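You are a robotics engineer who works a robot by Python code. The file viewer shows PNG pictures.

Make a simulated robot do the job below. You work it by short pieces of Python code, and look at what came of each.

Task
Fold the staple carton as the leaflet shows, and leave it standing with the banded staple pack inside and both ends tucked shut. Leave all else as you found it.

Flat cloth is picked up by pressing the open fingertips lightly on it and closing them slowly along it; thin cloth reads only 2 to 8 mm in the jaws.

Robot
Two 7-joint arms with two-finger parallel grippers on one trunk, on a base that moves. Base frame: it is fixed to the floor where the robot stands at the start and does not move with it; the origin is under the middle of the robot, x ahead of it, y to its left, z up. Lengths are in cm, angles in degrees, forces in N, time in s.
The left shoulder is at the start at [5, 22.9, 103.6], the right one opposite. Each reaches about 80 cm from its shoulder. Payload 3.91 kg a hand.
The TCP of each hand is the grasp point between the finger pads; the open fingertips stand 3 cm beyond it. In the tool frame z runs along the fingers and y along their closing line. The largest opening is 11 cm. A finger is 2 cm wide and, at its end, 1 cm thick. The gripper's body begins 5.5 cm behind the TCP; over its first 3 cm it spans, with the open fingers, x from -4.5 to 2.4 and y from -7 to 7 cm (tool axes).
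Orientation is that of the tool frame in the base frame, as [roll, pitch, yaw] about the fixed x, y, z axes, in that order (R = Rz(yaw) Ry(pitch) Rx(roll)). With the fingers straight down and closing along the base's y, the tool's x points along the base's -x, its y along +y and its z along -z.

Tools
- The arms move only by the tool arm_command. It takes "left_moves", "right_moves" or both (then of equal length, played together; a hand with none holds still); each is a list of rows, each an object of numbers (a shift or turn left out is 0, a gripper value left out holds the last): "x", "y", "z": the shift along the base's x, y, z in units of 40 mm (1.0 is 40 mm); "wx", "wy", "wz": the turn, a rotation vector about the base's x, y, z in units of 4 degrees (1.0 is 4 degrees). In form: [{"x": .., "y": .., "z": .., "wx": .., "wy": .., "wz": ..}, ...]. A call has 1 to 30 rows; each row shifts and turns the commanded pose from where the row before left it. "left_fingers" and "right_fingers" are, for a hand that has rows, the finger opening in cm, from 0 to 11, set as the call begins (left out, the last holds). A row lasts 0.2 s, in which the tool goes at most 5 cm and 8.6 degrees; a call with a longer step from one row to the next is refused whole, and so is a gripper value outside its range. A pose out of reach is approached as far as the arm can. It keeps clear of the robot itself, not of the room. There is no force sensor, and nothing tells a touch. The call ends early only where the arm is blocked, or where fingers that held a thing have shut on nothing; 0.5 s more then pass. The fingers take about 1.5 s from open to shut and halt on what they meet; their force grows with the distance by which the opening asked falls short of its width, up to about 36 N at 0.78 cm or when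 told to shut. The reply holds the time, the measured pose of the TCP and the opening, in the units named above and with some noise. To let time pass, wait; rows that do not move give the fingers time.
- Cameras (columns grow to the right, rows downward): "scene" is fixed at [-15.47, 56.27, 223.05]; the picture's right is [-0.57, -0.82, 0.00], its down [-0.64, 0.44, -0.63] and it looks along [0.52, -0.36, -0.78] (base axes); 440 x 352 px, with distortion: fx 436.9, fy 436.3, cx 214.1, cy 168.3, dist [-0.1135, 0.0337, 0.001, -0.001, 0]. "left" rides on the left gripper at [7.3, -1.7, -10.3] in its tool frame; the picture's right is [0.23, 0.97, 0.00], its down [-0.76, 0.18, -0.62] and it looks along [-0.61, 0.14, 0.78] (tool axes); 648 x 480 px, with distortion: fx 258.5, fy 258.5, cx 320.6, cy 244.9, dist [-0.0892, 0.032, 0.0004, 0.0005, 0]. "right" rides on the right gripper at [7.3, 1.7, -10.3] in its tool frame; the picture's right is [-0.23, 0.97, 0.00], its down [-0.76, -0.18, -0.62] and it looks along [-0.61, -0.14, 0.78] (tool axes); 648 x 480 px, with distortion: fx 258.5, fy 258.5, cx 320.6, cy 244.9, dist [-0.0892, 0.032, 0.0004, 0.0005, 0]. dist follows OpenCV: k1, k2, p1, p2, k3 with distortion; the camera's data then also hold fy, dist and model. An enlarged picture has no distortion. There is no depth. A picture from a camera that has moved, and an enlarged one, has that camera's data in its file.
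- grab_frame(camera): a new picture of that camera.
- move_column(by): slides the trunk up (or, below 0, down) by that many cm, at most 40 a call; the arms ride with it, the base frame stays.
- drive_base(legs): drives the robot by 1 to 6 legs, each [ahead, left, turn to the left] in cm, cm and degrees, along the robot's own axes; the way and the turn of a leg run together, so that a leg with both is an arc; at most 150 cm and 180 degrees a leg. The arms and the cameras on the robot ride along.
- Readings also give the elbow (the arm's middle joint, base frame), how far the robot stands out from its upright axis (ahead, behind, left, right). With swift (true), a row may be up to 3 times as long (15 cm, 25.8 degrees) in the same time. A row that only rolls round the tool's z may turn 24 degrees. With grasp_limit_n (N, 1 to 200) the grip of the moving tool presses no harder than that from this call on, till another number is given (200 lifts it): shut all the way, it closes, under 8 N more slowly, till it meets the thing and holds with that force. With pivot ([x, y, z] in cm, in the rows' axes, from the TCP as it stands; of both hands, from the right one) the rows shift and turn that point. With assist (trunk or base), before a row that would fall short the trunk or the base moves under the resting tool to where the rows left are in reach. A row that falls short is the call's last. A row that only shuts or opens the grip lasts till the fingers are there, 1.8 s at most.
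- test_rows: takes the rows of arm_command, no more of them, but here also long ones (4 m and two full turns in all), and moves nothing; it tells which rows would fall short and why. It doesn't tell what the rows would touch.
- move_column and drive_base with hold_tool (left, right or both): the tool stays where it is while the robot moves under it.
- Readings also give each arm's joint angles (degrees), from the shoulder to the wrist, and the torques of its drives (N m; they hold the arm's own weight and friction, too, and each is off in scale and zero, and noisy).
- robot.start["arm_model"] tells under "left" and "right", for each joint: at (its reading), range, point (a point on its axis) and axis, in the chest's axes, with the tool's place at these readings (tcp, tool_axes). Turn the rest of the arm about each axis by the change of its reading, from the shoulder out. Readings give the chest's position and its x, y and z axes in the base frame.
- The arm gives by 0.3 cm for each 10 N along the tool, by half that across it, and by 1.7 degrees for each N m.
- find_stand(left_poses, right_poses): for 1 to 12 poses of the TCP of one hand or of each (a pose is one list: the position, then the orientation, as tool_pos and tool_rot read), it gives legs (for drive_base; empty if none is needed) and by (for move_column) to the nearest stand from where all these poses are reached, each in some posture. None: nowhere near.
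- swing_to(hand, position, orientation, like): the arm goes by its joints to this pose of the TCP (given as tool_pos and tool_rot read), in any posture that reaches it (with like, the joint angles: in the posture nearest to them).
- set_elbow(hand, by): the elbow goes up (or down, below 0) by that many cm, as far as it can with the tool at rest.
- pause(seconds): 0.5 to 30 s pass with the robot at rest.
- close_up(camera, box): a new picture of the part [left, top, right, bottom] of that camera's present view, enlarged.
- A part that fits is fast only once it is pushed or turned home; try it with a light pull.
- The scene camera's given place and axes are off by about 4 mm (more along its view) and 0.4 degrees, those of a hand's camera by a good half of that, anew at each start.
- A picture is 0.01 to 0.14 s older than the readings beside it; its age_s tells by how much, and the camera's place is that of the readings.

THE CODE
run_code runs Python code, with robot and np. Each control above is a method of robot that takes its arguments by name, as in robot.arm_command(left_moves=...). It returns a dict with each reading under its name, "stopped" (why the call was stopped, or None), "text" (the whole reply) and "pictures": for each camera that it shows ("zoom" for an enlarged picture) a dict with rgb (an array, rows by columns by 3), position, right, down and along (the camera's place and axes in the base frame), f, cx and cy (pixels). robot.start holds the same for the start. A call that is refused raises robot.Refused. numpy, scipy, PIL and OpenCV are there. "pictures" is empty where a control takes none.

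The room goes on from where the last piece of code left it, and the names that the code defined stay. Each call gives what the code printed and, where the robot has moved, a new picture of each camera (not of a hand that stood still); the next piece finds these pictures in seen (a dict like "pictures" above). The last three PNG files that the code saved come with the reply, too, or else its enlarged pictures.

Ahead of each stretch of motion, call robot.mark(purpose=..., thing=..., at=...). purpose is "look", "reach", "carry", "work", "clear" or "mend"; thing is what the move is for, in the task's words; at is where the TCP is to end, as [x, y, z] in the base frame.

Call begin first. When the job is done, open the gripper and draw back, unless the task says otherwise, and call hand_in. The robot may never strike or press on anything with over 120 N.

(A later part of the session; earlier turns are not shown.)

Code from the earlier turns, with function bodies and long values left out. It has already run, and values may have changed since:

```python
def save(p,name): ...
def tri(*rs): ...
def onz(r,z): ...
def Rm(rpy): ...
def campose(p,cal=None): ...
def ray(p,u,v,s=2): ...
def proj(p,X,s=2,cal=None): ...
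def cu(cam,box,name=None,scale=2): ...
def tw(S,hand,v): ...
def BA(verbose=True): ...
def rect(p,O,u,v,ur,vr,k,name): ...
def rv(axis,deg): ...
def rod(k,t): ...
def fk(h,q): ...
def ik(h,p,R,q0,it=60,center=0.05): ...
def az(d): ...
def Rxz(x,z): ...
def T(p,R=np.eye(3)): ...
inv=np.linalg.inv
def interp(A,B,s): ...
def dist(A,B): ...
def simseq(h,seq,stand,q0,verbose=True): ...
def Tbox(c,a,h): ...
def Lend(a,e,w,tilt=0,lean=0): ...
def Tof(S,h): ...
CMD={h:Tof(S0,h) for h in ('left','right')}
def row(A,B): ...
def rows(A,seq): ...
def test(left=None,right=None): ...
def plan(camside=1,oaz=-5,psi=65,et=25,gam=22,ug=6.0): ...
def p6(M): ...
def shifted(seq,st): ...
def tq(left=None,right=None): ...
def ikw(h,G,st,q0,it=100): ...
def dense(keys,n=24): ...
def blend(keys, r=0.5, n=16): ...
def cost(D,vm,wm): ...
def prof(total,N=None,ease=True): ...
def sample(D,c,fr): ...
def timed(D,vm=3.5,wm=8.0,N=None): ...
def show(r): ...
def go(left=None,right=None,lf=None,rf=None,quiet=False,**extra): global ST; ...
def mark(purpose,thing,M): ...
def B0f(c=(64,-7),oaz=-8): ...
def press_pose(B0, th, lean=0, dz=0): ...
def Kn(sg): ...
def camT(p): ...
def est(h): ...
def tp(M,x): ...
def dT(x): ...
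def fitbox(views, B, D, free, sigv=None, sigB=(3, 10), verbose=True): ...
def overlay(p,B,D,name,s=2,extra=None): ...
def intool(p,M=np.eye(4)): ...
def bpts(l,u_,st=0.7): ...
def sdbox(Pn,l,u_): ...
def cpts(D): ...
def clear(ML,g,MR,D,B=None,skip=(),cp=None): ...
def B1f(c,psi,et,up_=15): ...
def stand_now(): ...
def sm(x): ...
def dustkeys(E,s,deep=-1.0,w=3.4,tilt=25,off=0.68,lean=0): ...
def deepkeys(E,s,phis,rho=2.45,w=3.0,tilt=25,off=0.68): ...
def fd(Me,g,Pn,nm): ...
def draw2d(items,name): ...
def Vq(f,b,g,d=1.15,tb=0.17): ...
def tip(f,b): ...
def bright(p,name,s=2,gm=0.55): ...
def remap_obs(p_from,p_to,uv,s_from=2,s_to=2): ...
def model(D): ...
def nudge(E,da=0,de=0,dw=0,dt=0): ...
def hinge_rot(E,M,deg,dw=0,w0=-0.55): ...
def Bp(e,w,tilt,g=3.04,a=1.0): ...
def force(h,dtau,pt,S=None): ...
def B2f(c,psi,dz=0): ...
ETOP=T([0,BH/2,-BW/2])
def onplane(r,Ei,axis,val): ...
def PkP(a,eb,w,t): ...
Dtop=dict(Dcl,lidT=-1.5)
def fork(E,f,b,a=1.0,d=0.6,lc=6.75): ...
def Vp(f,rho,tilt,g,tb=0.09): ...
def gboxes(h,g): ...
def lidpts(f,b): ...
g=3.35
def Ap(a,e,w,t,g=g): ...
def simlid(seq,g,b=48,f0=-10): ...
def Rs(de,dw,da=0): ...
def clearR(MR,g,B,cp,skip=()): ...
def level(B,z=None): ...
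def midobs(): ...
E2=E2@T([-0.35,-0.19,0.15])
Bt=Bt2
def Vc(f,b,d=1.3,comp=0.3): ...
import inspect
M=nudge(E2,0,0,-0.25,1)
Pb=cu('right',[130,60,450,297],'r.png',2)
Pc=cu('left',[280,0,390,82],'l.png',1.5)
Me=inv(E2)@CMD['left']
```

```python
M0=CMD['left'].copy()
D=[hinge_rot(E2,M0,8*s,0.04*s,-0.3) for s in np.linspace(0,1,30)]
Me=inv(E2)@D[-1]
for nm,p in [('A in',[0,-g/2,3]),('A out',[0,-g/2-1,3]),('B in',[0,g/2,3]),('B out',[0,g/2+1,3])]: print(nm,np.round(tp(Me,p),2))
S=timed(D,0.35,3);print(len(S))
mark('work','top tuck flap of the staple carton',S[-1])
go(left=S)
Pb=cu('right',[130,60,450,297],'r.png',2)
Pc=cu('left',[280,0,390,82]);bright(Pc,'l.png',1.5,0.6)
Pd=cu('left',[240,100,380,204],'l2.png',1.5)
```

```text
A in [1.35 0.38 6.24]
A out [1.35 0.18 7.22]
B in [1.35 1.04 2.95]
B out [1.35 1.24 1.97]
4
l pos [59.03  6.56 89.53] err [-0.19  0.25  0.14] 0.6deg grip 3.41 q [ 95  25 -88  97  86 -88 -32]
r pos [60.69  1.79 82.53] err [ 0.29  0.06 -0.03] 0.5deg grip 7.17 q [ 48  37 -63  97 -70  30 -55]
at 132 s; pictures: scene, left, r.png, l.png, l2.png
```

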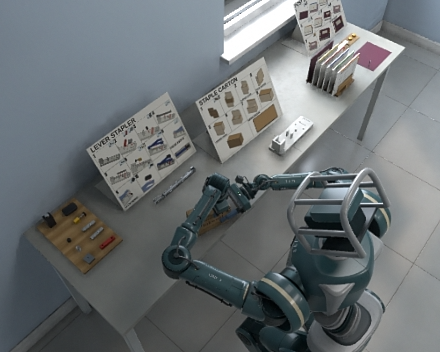

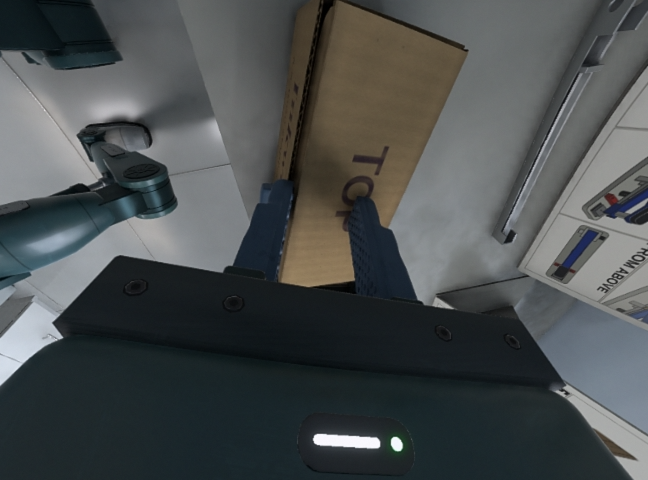

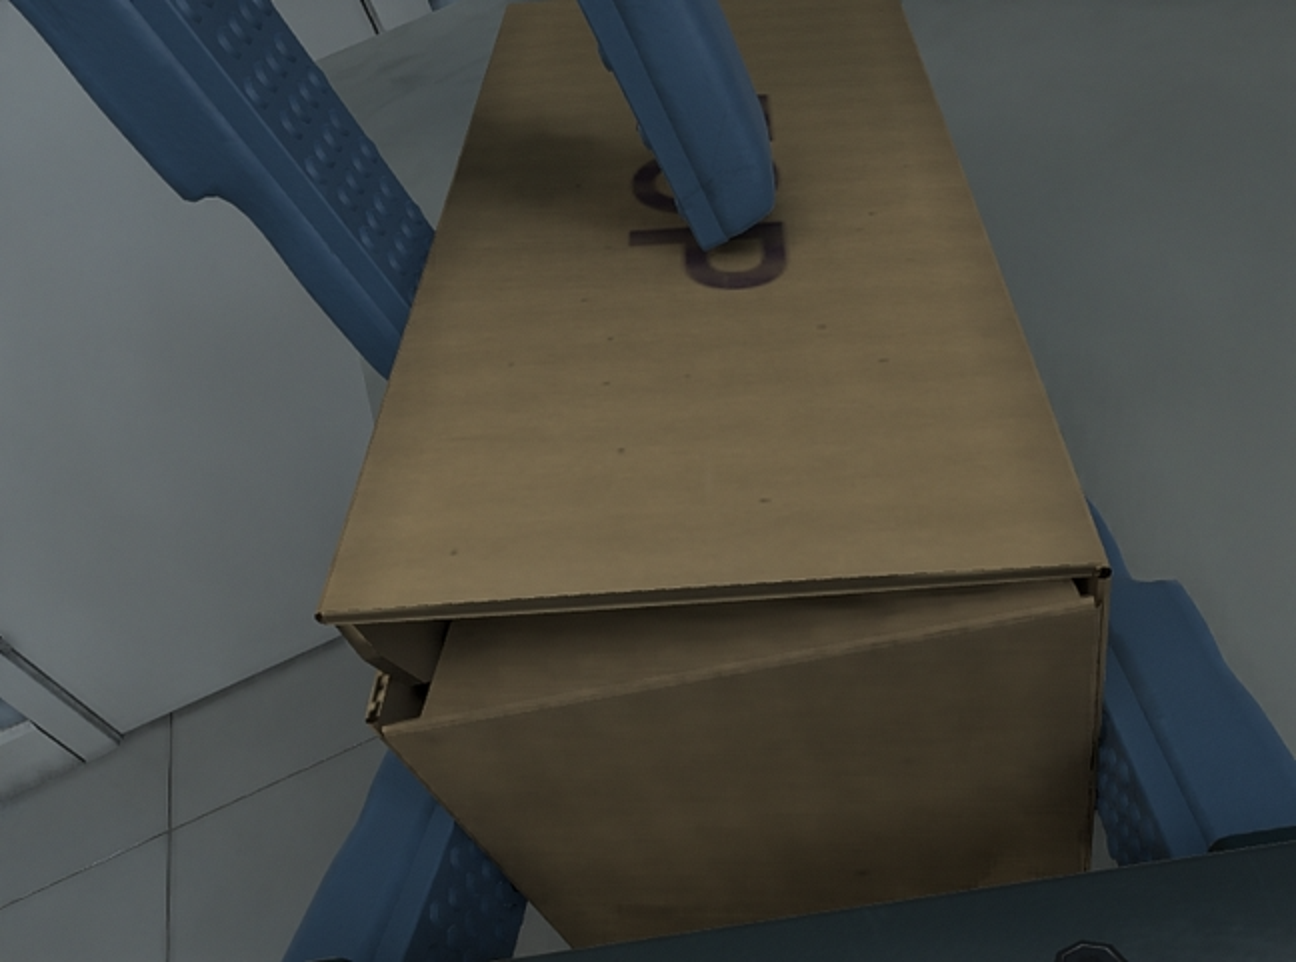

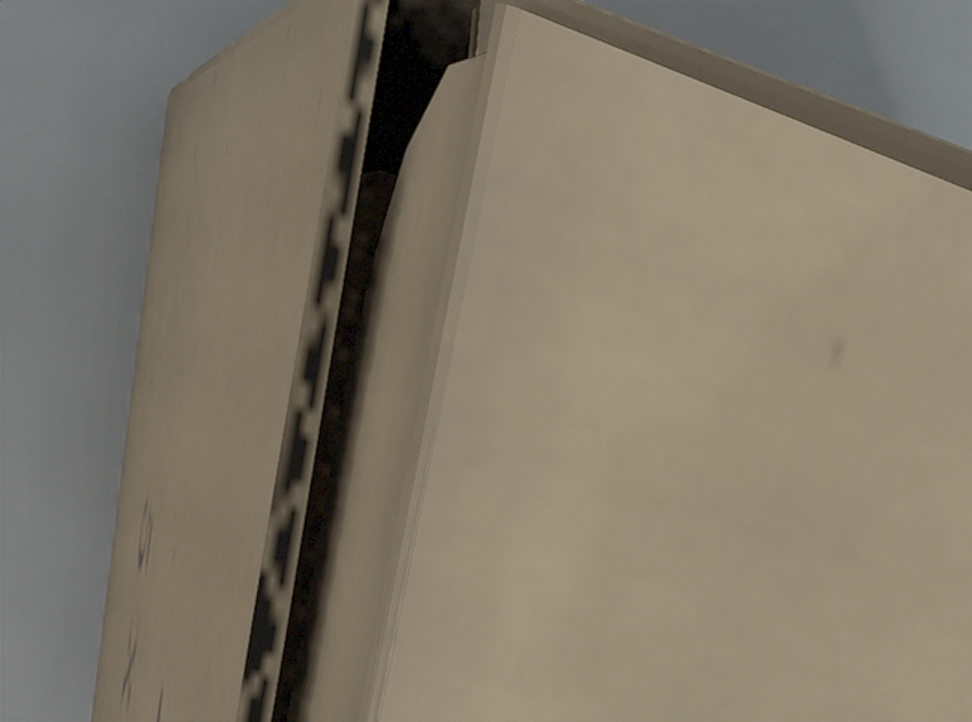

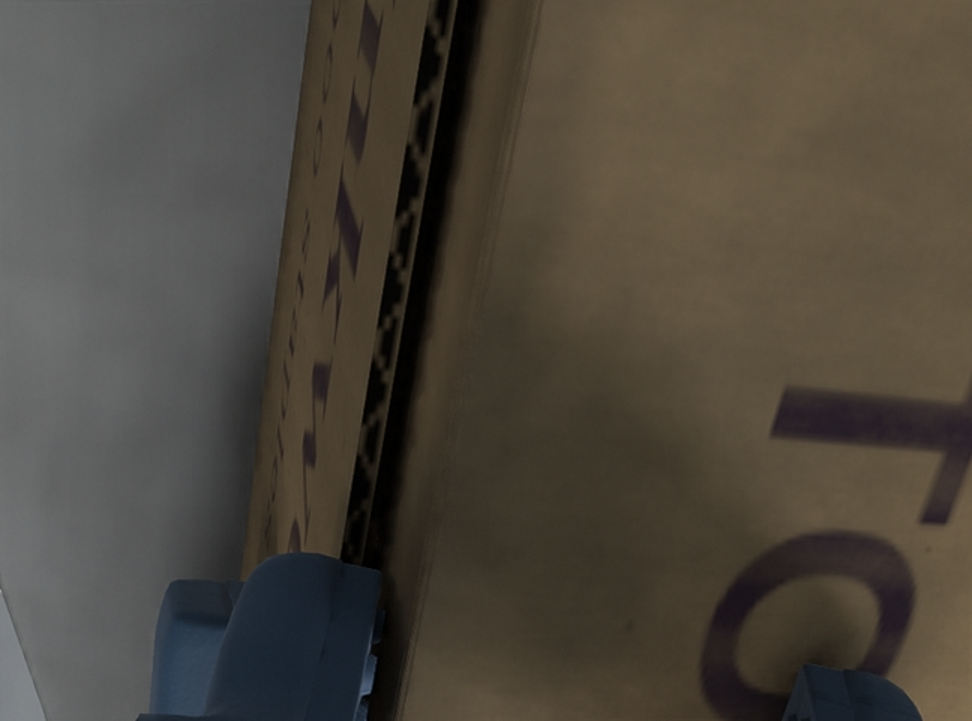

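```python
Pe=cu('left',[200,0,520,237])
overlay(intool(Pb),Bt,dict(Dtop,dTR=88,dTL=88,lidT=79,tkT=105),'o1.png',2)
overlay(intool(Pe,CMD['left']),E2@inv(ETOP),dict(Dtop,dTR=88,dTL=88,lidT=79,tkT=105),'o2.png',2)
bright(Pe,'l.png',2,0.7)
```

```text
at 132 s; pictures: o1.png, o2.png, l.png
```

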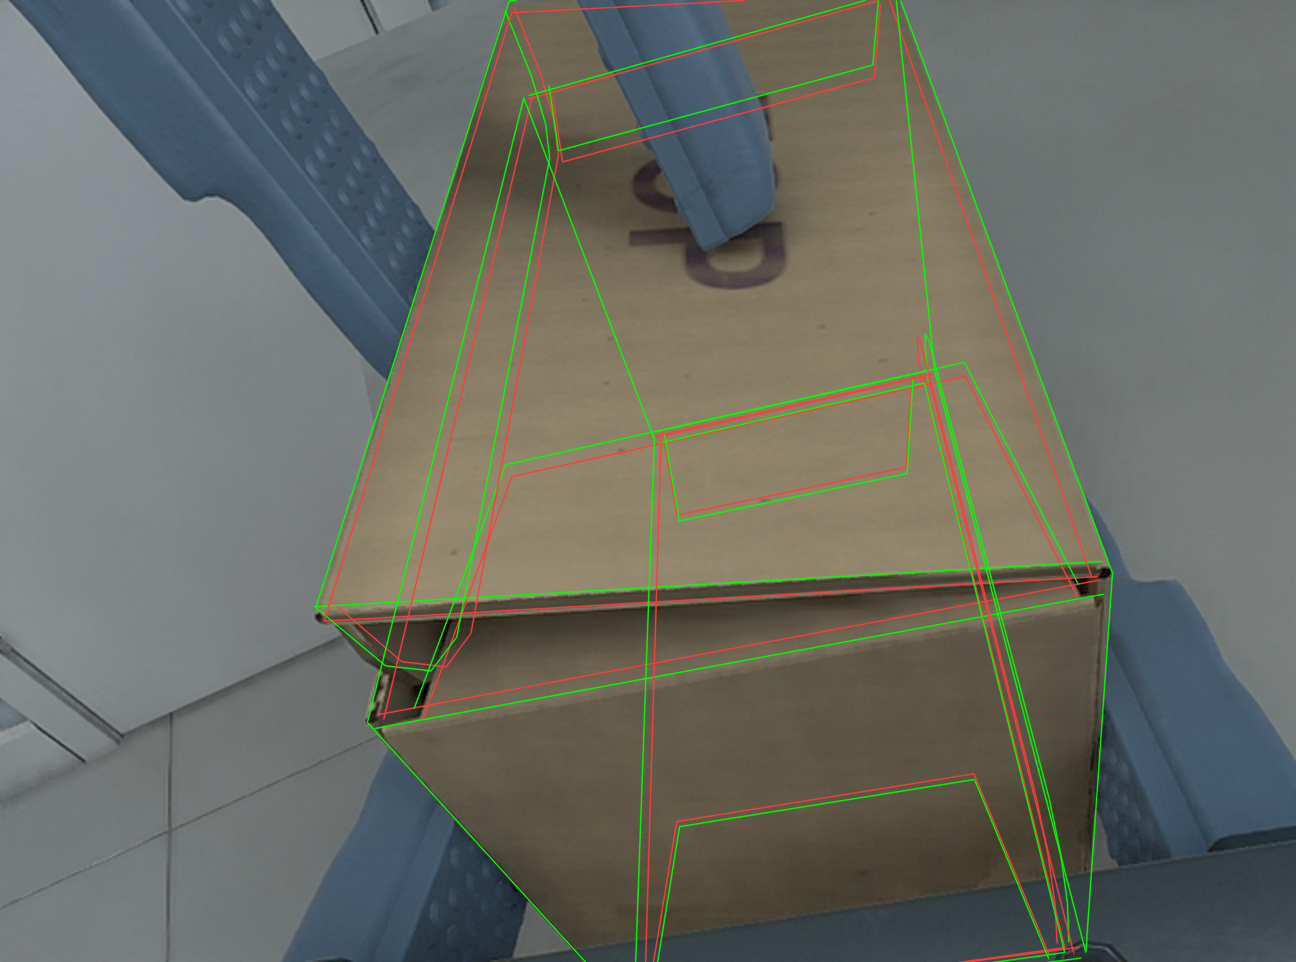

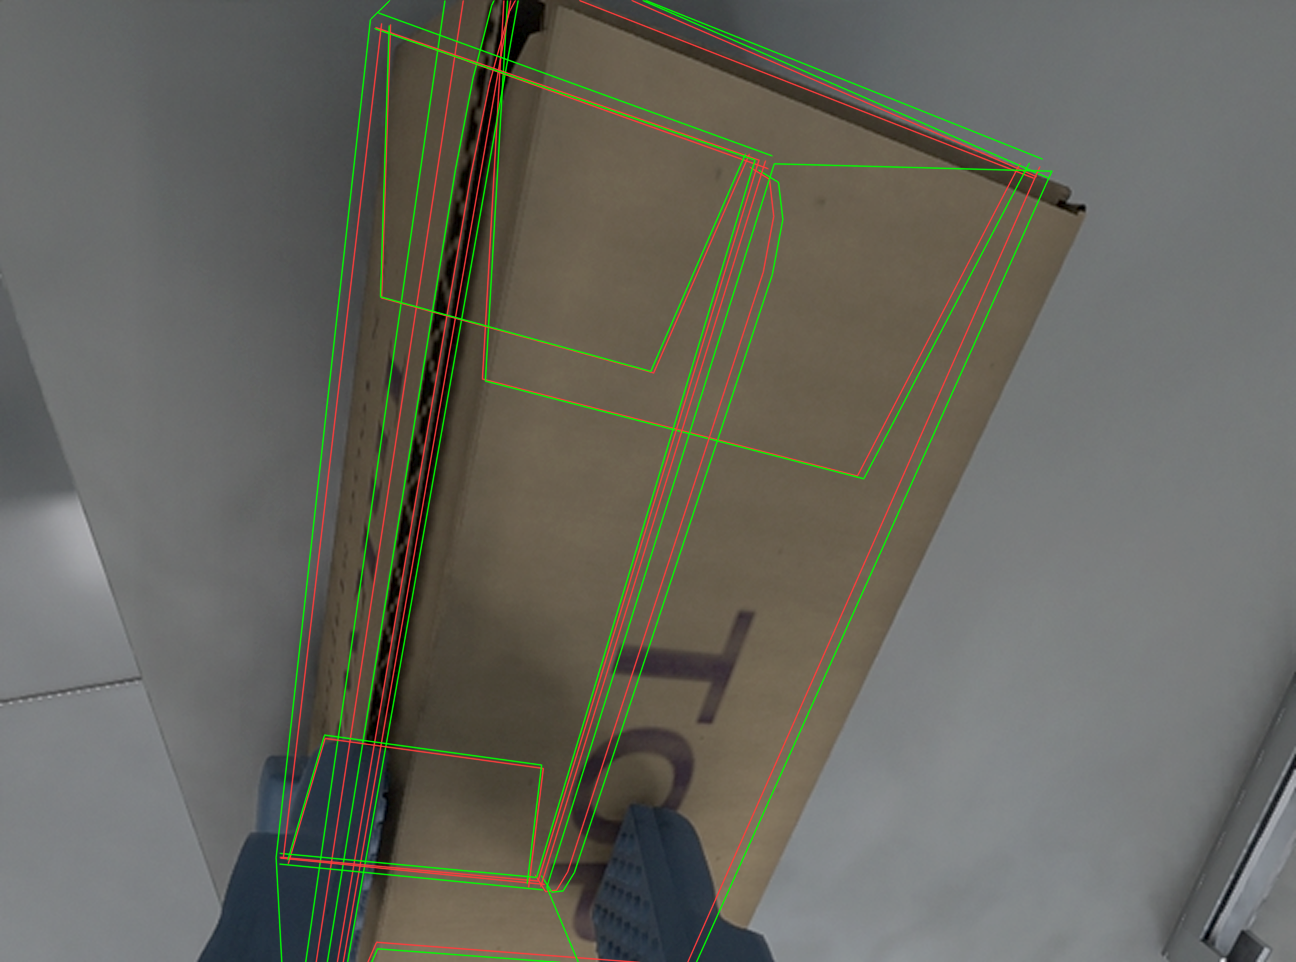

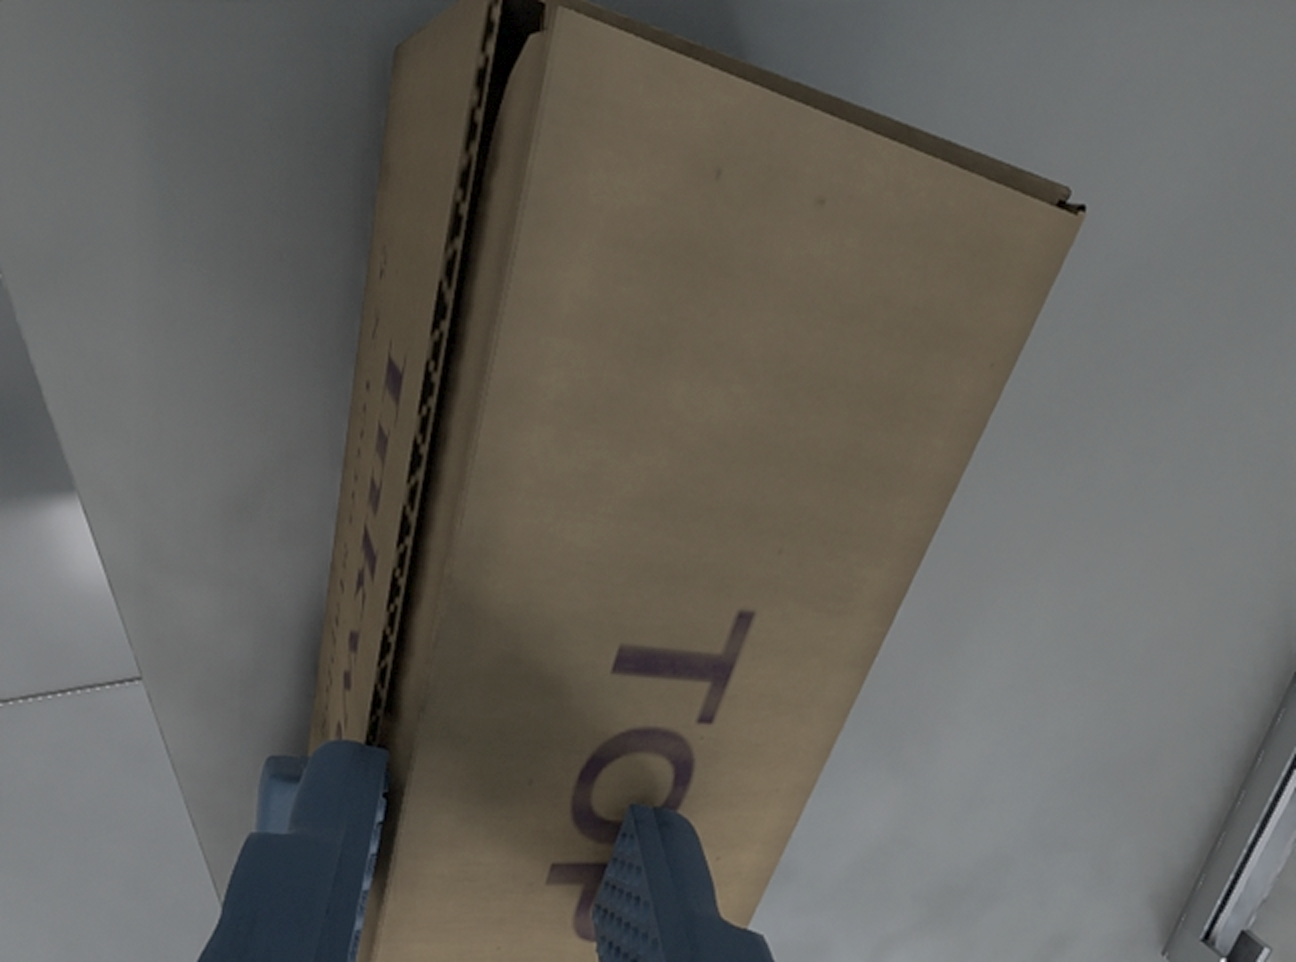

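```python
D0=dict(Dtop,dTR=88,dTL=88,lidT=79.7,tkT=102)
obs=[('TLl0o',(1084,212)),('TLl1o',(560,8)),(('TLhwo','TRhwo'),(750,925)),(('TLhwo','TRhwo'),(930,542)),(('TLl1o','TRl1o'),(440,640)),(('TLl1o','TRl1o'),(500,330)),
     (('TLtwi','TRtwi'),(502,0)),(('TLtwi','TRtwi'),(385,720)),('BLhwo',(395,48)),(('BLhwo','BRhwo'),(310,745)),('TLsho',(1070,188))]
Bn,D2,Bs=fitbox([(intool(Pe,CMD['left']),2,obs)],E2@inv(ETOP),D0,{'lidT':0.4},sigv=[(0.001,0.001)],sigB=(1,1))
Ea=Bn@ETOP;Me=inv(Ea)@CMD['left']
for nm,p in [('A in',[0,-g/2,3]),('A out',[0,-g/2-1,3]),('B in',[0,g/2,3]),('B out',[0,g/2+1,3])]: print(nm,np.round(tp(Me,p),2))
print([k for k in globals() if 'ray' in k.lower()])
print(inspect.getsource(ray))
for ee in (0.5,0.7,0.9,1.1):
    print(ee,np.round(onplane(ray(intool(Pe,CMD['left']),630,805,2),inv(Ea),1,ee),2),np.round(onplane(ray(intool(Pb),707,250,2),inv(Bt@ETOP),1,ee),2))
print(onplane(ray(intool(Pe),630,805,2),np.eye(4),2,3),onplane(ray(intool(Pe),387,750,2),np.eye(4),2,3))
```

```text
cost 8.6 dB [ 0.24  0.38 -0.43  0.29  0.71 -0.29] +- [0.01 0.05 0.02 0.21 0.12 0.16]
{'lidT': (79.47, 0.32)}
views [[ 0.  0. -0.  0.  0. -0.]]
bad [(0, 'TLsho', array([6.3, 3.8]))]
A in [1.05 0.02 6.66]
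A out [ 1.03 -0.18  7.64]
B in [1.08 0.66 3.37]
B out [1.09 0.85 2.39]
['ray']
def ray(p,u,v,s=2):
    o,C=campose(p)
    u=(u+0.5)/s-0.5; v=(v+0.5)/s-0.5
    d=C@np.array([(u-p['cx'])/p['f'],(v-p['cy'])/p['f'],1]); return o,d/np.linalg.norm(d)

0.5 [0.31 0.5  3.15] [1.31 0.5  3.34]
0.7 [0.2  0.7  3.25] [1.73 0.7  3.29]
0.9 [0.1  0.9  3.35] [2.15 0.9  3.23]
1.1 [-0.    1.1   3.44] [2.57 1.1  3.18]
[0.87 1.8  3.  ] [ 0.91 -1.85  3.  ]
at 132 s; pictures: none, as the robot has not moved
```

```python
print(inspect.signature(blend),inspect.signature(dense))
keys=[CMD['left']]+[E2@Bp(e,w,t,g,1.35) for e,w,t in [(1.08,3.6,8.5),(1.36,5.1,2),(0.6,5.2,0),(0.12,5.2,0)]]
S=timed(blend(keys,0.3),0.45,3);print(len(S))
for M in S: print(np.round(tp(inv(E2)@M,[0,g/2,3]),2),np.round(tp(inv(E2)@M,[0,-g/2,3]),2))
mark('work','top tuck flap of the staple carton',S[-1])
go(left=S)
Pb=cu('right',[130,60,450,297],'r.png',2)
Pe=cu('left',[200,0,520,237]);bright(Pe,'l.png',2,0.7)
overlay(intool(Pb),Bt,dict(Dtop,dTR=90,dTL=90,lidT=90,tkT=90),'o1.png',2)
```

```text
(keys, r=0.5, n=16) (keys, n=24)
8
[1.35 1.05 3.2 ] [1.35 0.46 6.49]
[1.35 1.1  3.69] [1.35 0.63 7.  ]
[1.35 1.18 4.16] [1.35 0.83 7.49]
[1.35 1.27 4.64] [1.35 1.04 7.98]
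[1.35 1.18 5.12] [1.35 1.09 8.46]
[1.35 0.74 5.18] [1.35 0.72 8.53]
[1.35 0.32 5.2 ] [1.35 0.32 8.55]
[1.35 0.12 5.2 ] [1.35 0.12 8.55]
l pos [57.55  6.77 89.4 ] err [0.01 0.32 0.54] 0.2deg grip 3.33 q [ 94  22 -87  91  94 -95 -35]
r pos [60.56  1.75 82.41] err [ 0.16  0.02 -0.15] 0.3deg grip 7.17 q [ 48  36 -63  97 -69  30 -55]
at 134 s; pictures: scene, left, r.png, l.png, o1.png
```

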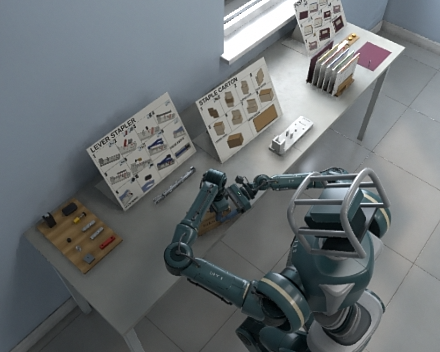

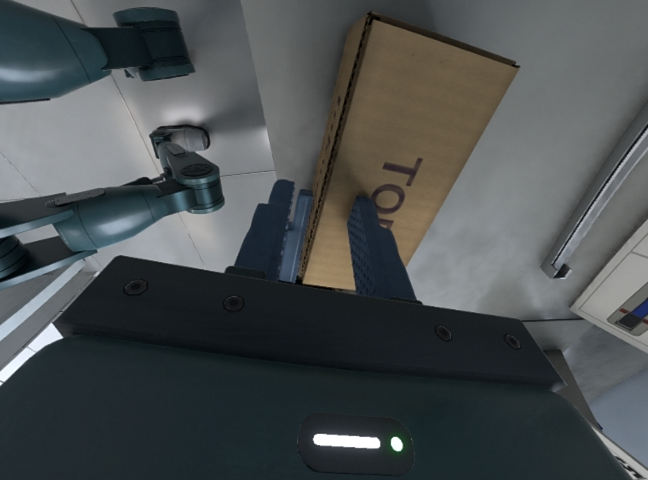

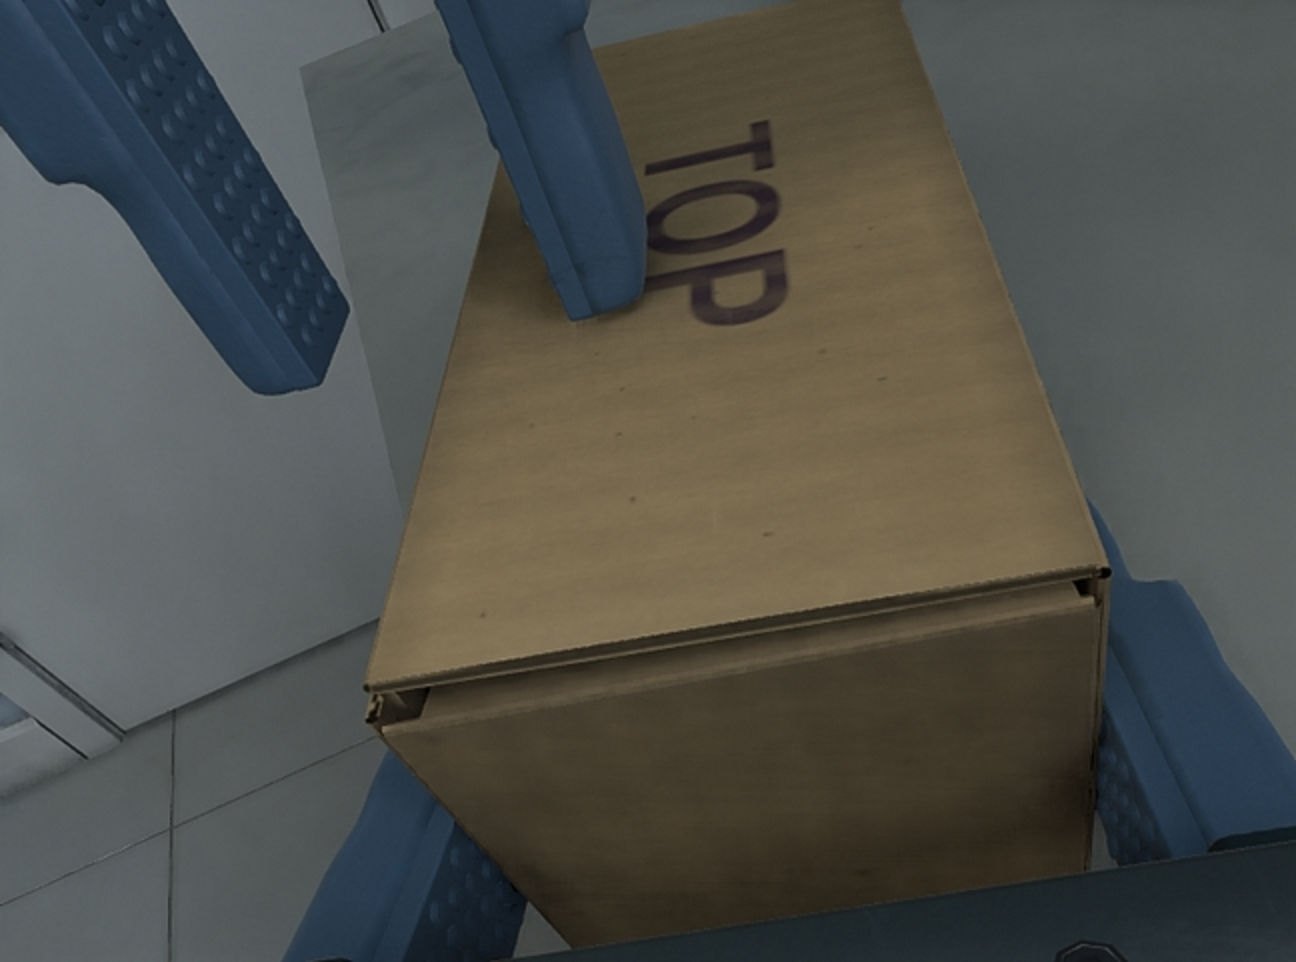

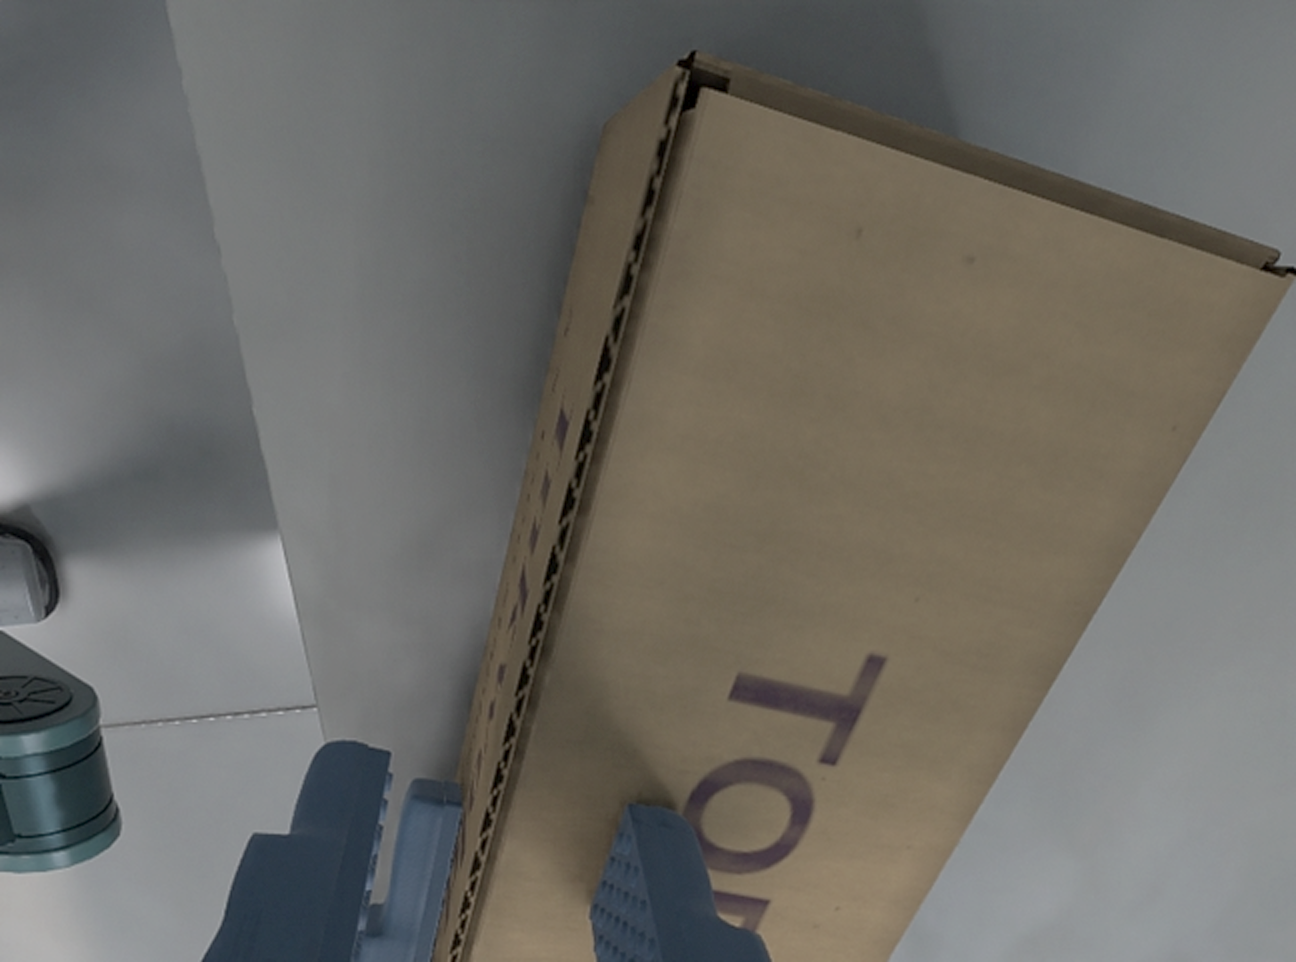

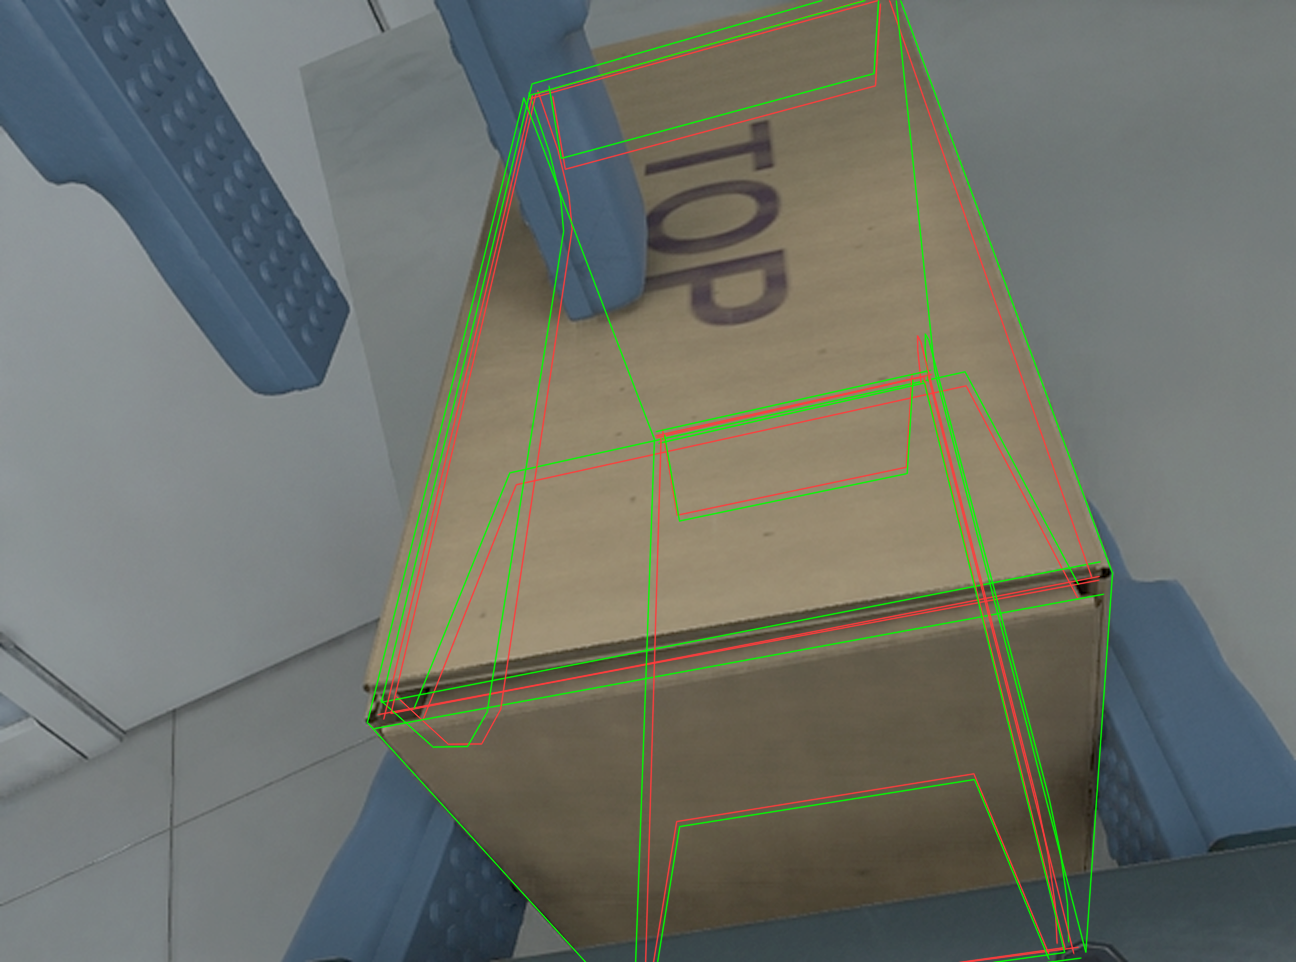

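```python
M=E2@Bp(-0.25,5.2,0,g,1.35)
mark('work','top tuck flap of the staple carton',M)
go(left=timed(dense([CMD['left'],M]),0.3,3))
Pb=cu('right',[130,60,450,297],'r.png',2)
Pe=cu('left',[220,0,540,237]);bright(Pe,'l.png',2,0.7)
overlay(intool(Pb),Bt,dict(Dtop,dTR=90,dTL=90,lidT=90,tkT=90),'o1.png',2)
```

```text
l pos [57.6   6.73 89.23] err [0.06 0.28 0.74] 0.2deg grip 3.33 q [ 94  23 -87  91  94 -94 -35]
r pos [60.56  1.75 82.41] err [ 0.16  0.02 -0.15] 0.3deg grip 7.17 q [ 48  36 -63  97 -69  30 -55]
at 135 s; pictures: scene, r.png, l.png, o1.png
```

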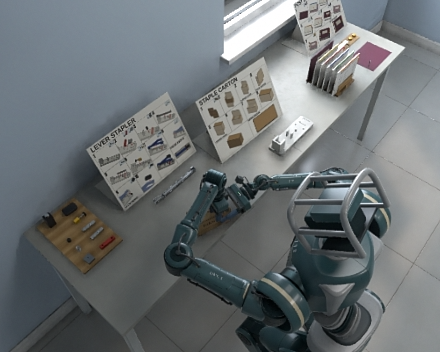

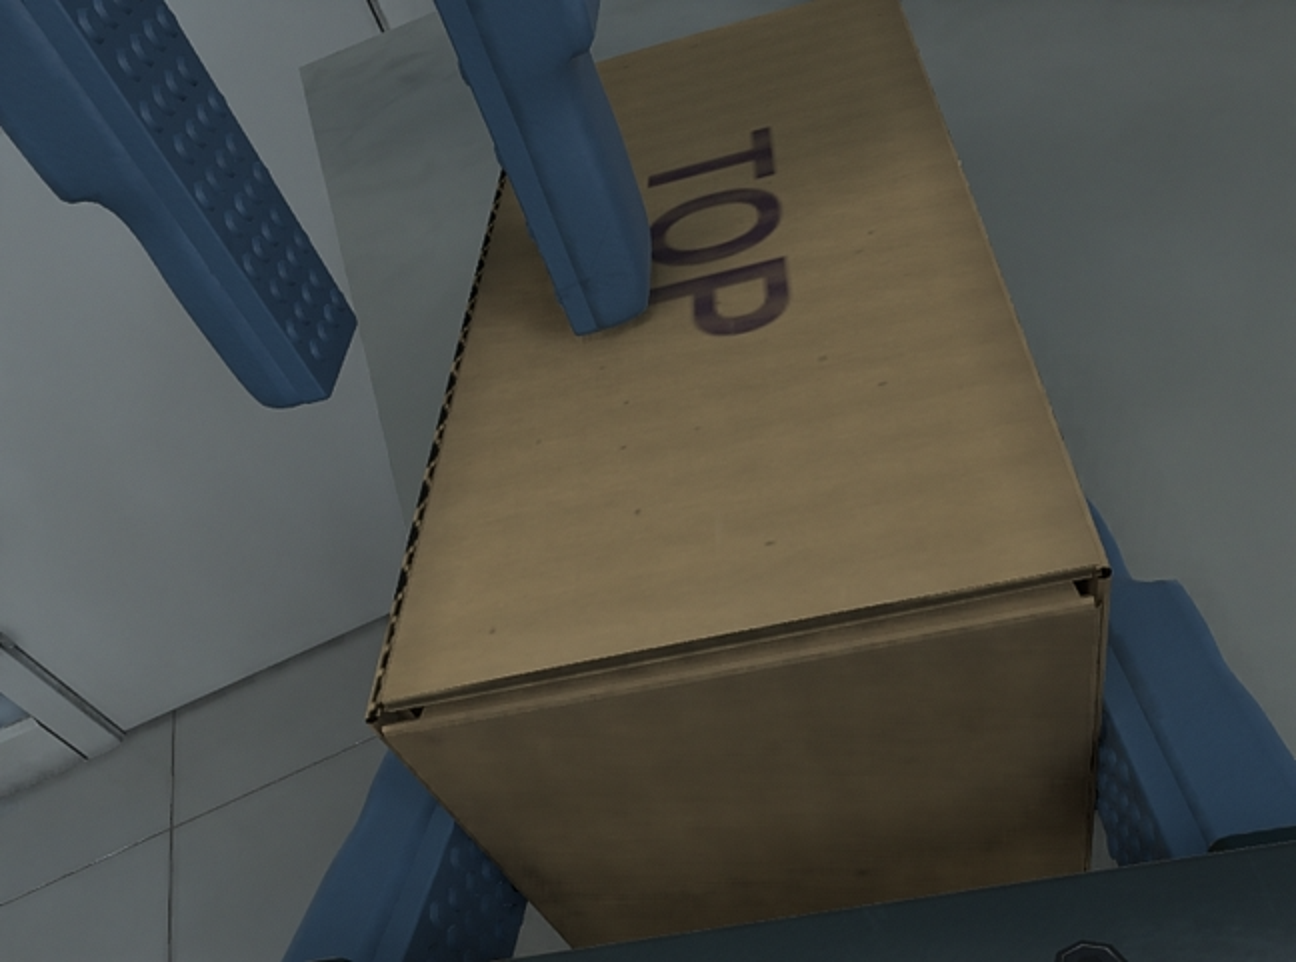

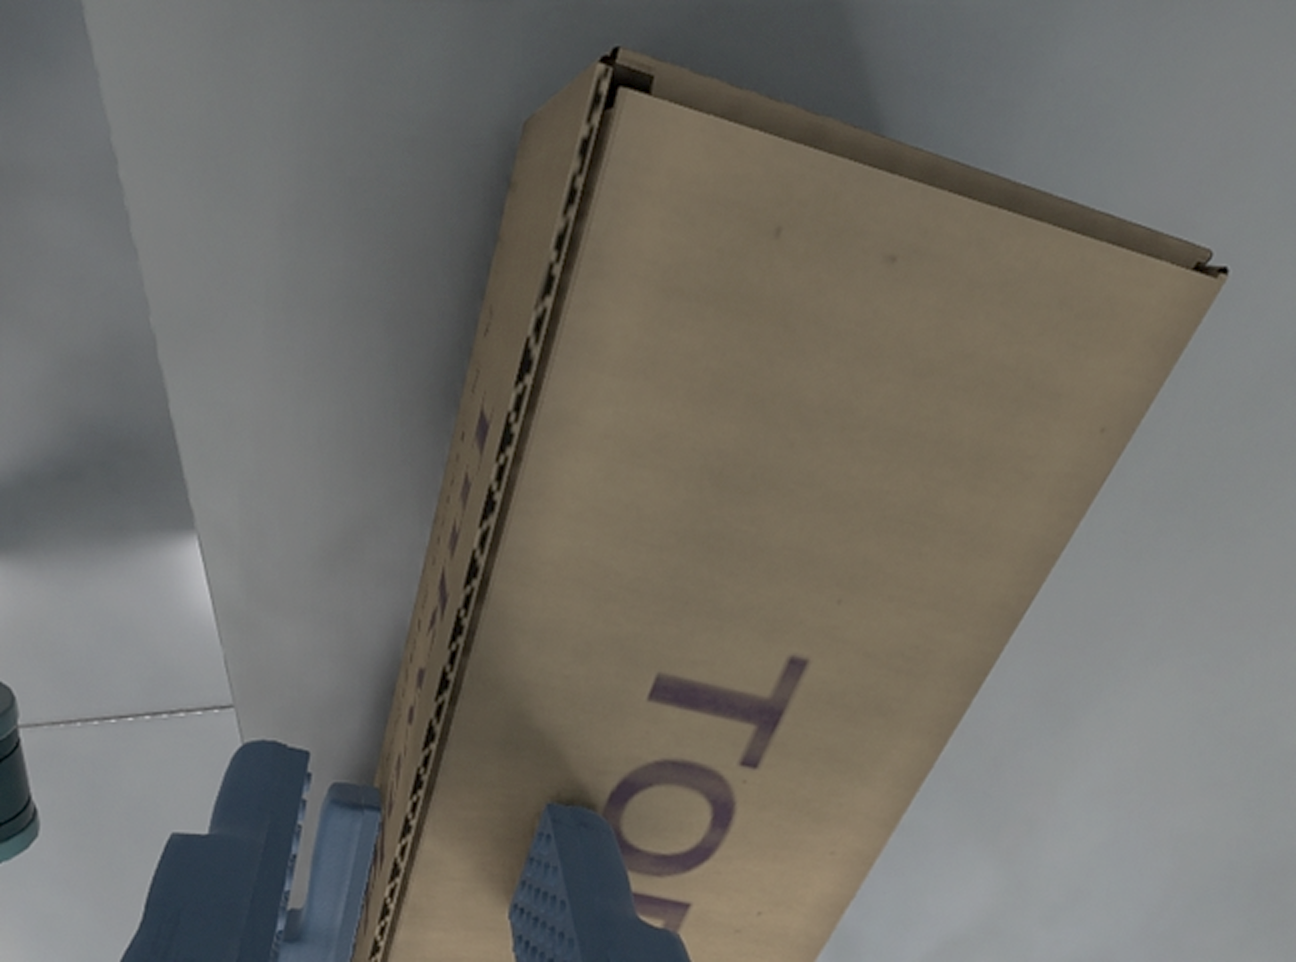

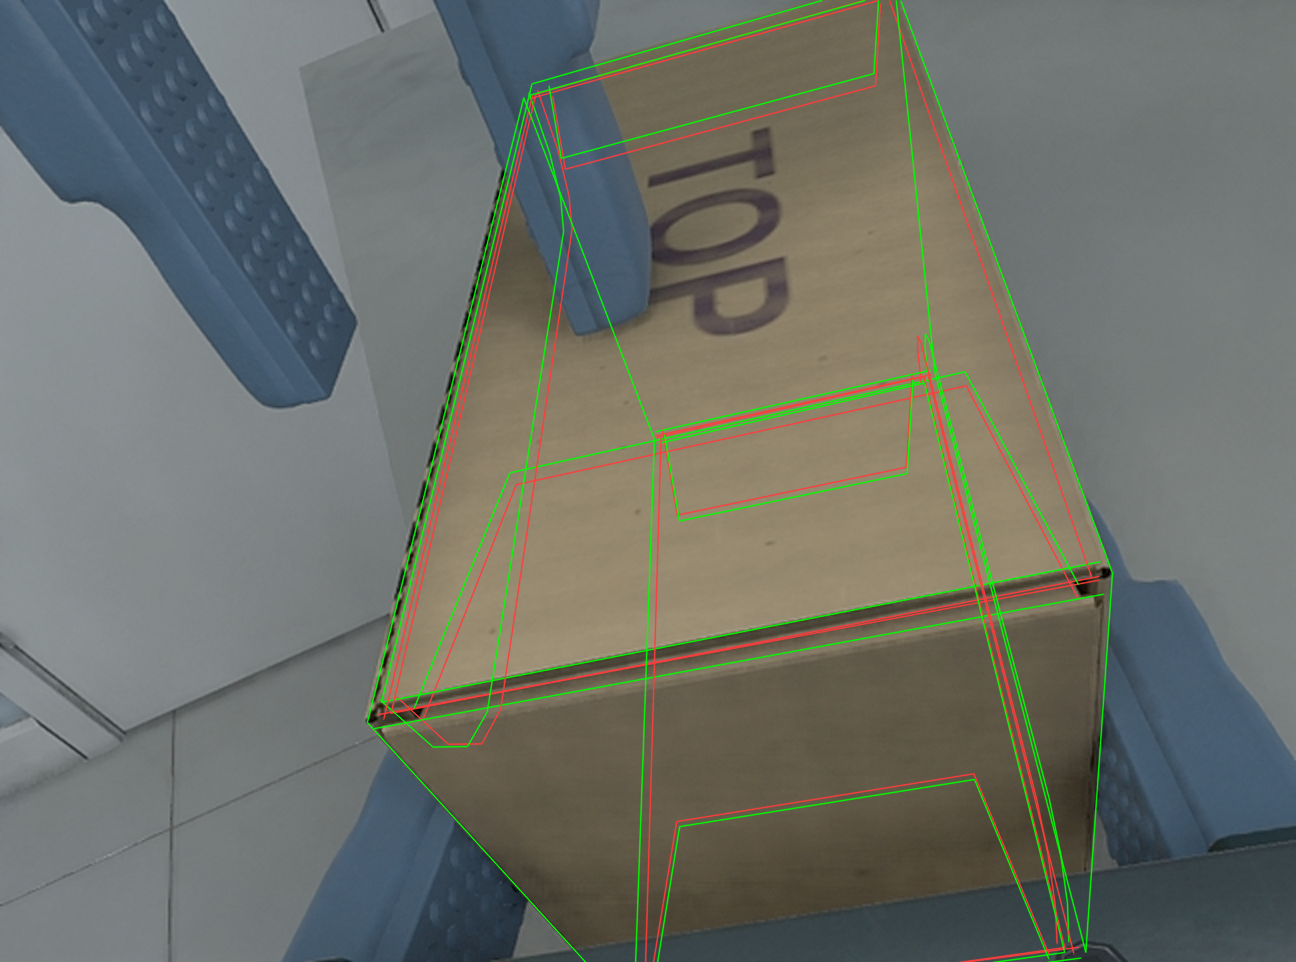

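```python
M0=CMD['left'].copy()
keys=[M0,T([0,0,4])@M0,T([-5,7,11])@M0]
S=timed(blend(keys,0.5),2.5,6);print(len(S));tq(left=S)
mark('clear','staple carton',S[-1])
go(left=S)
Pb=cu('right',[130,40,450,297],'r.png',2)
Pe=cu('left',[200,60,480,270]);bright(Pe,'l.png',2,0.7)
overlay(intool(Pb),Bt,dict(Dtop,dTR=90,dTL=90,lidT=90,tkT=90),'o1.png',2)
```

```text
7
l pos [52.61 13.46 99.87] err [0.07 0.01 0.38] 0.3deg grip 3.35 q [ 107   36  -84  100  107 -103  -37]
r pos [60.57  1.75 82.42] err [ 0.17  0.02 -0.14] 0.4deg grip 7.17 q [ 48  37 -63  97 -69  30 -55]
at 136 s; pictures: scene, left, r.png, l.png, o1.png
```

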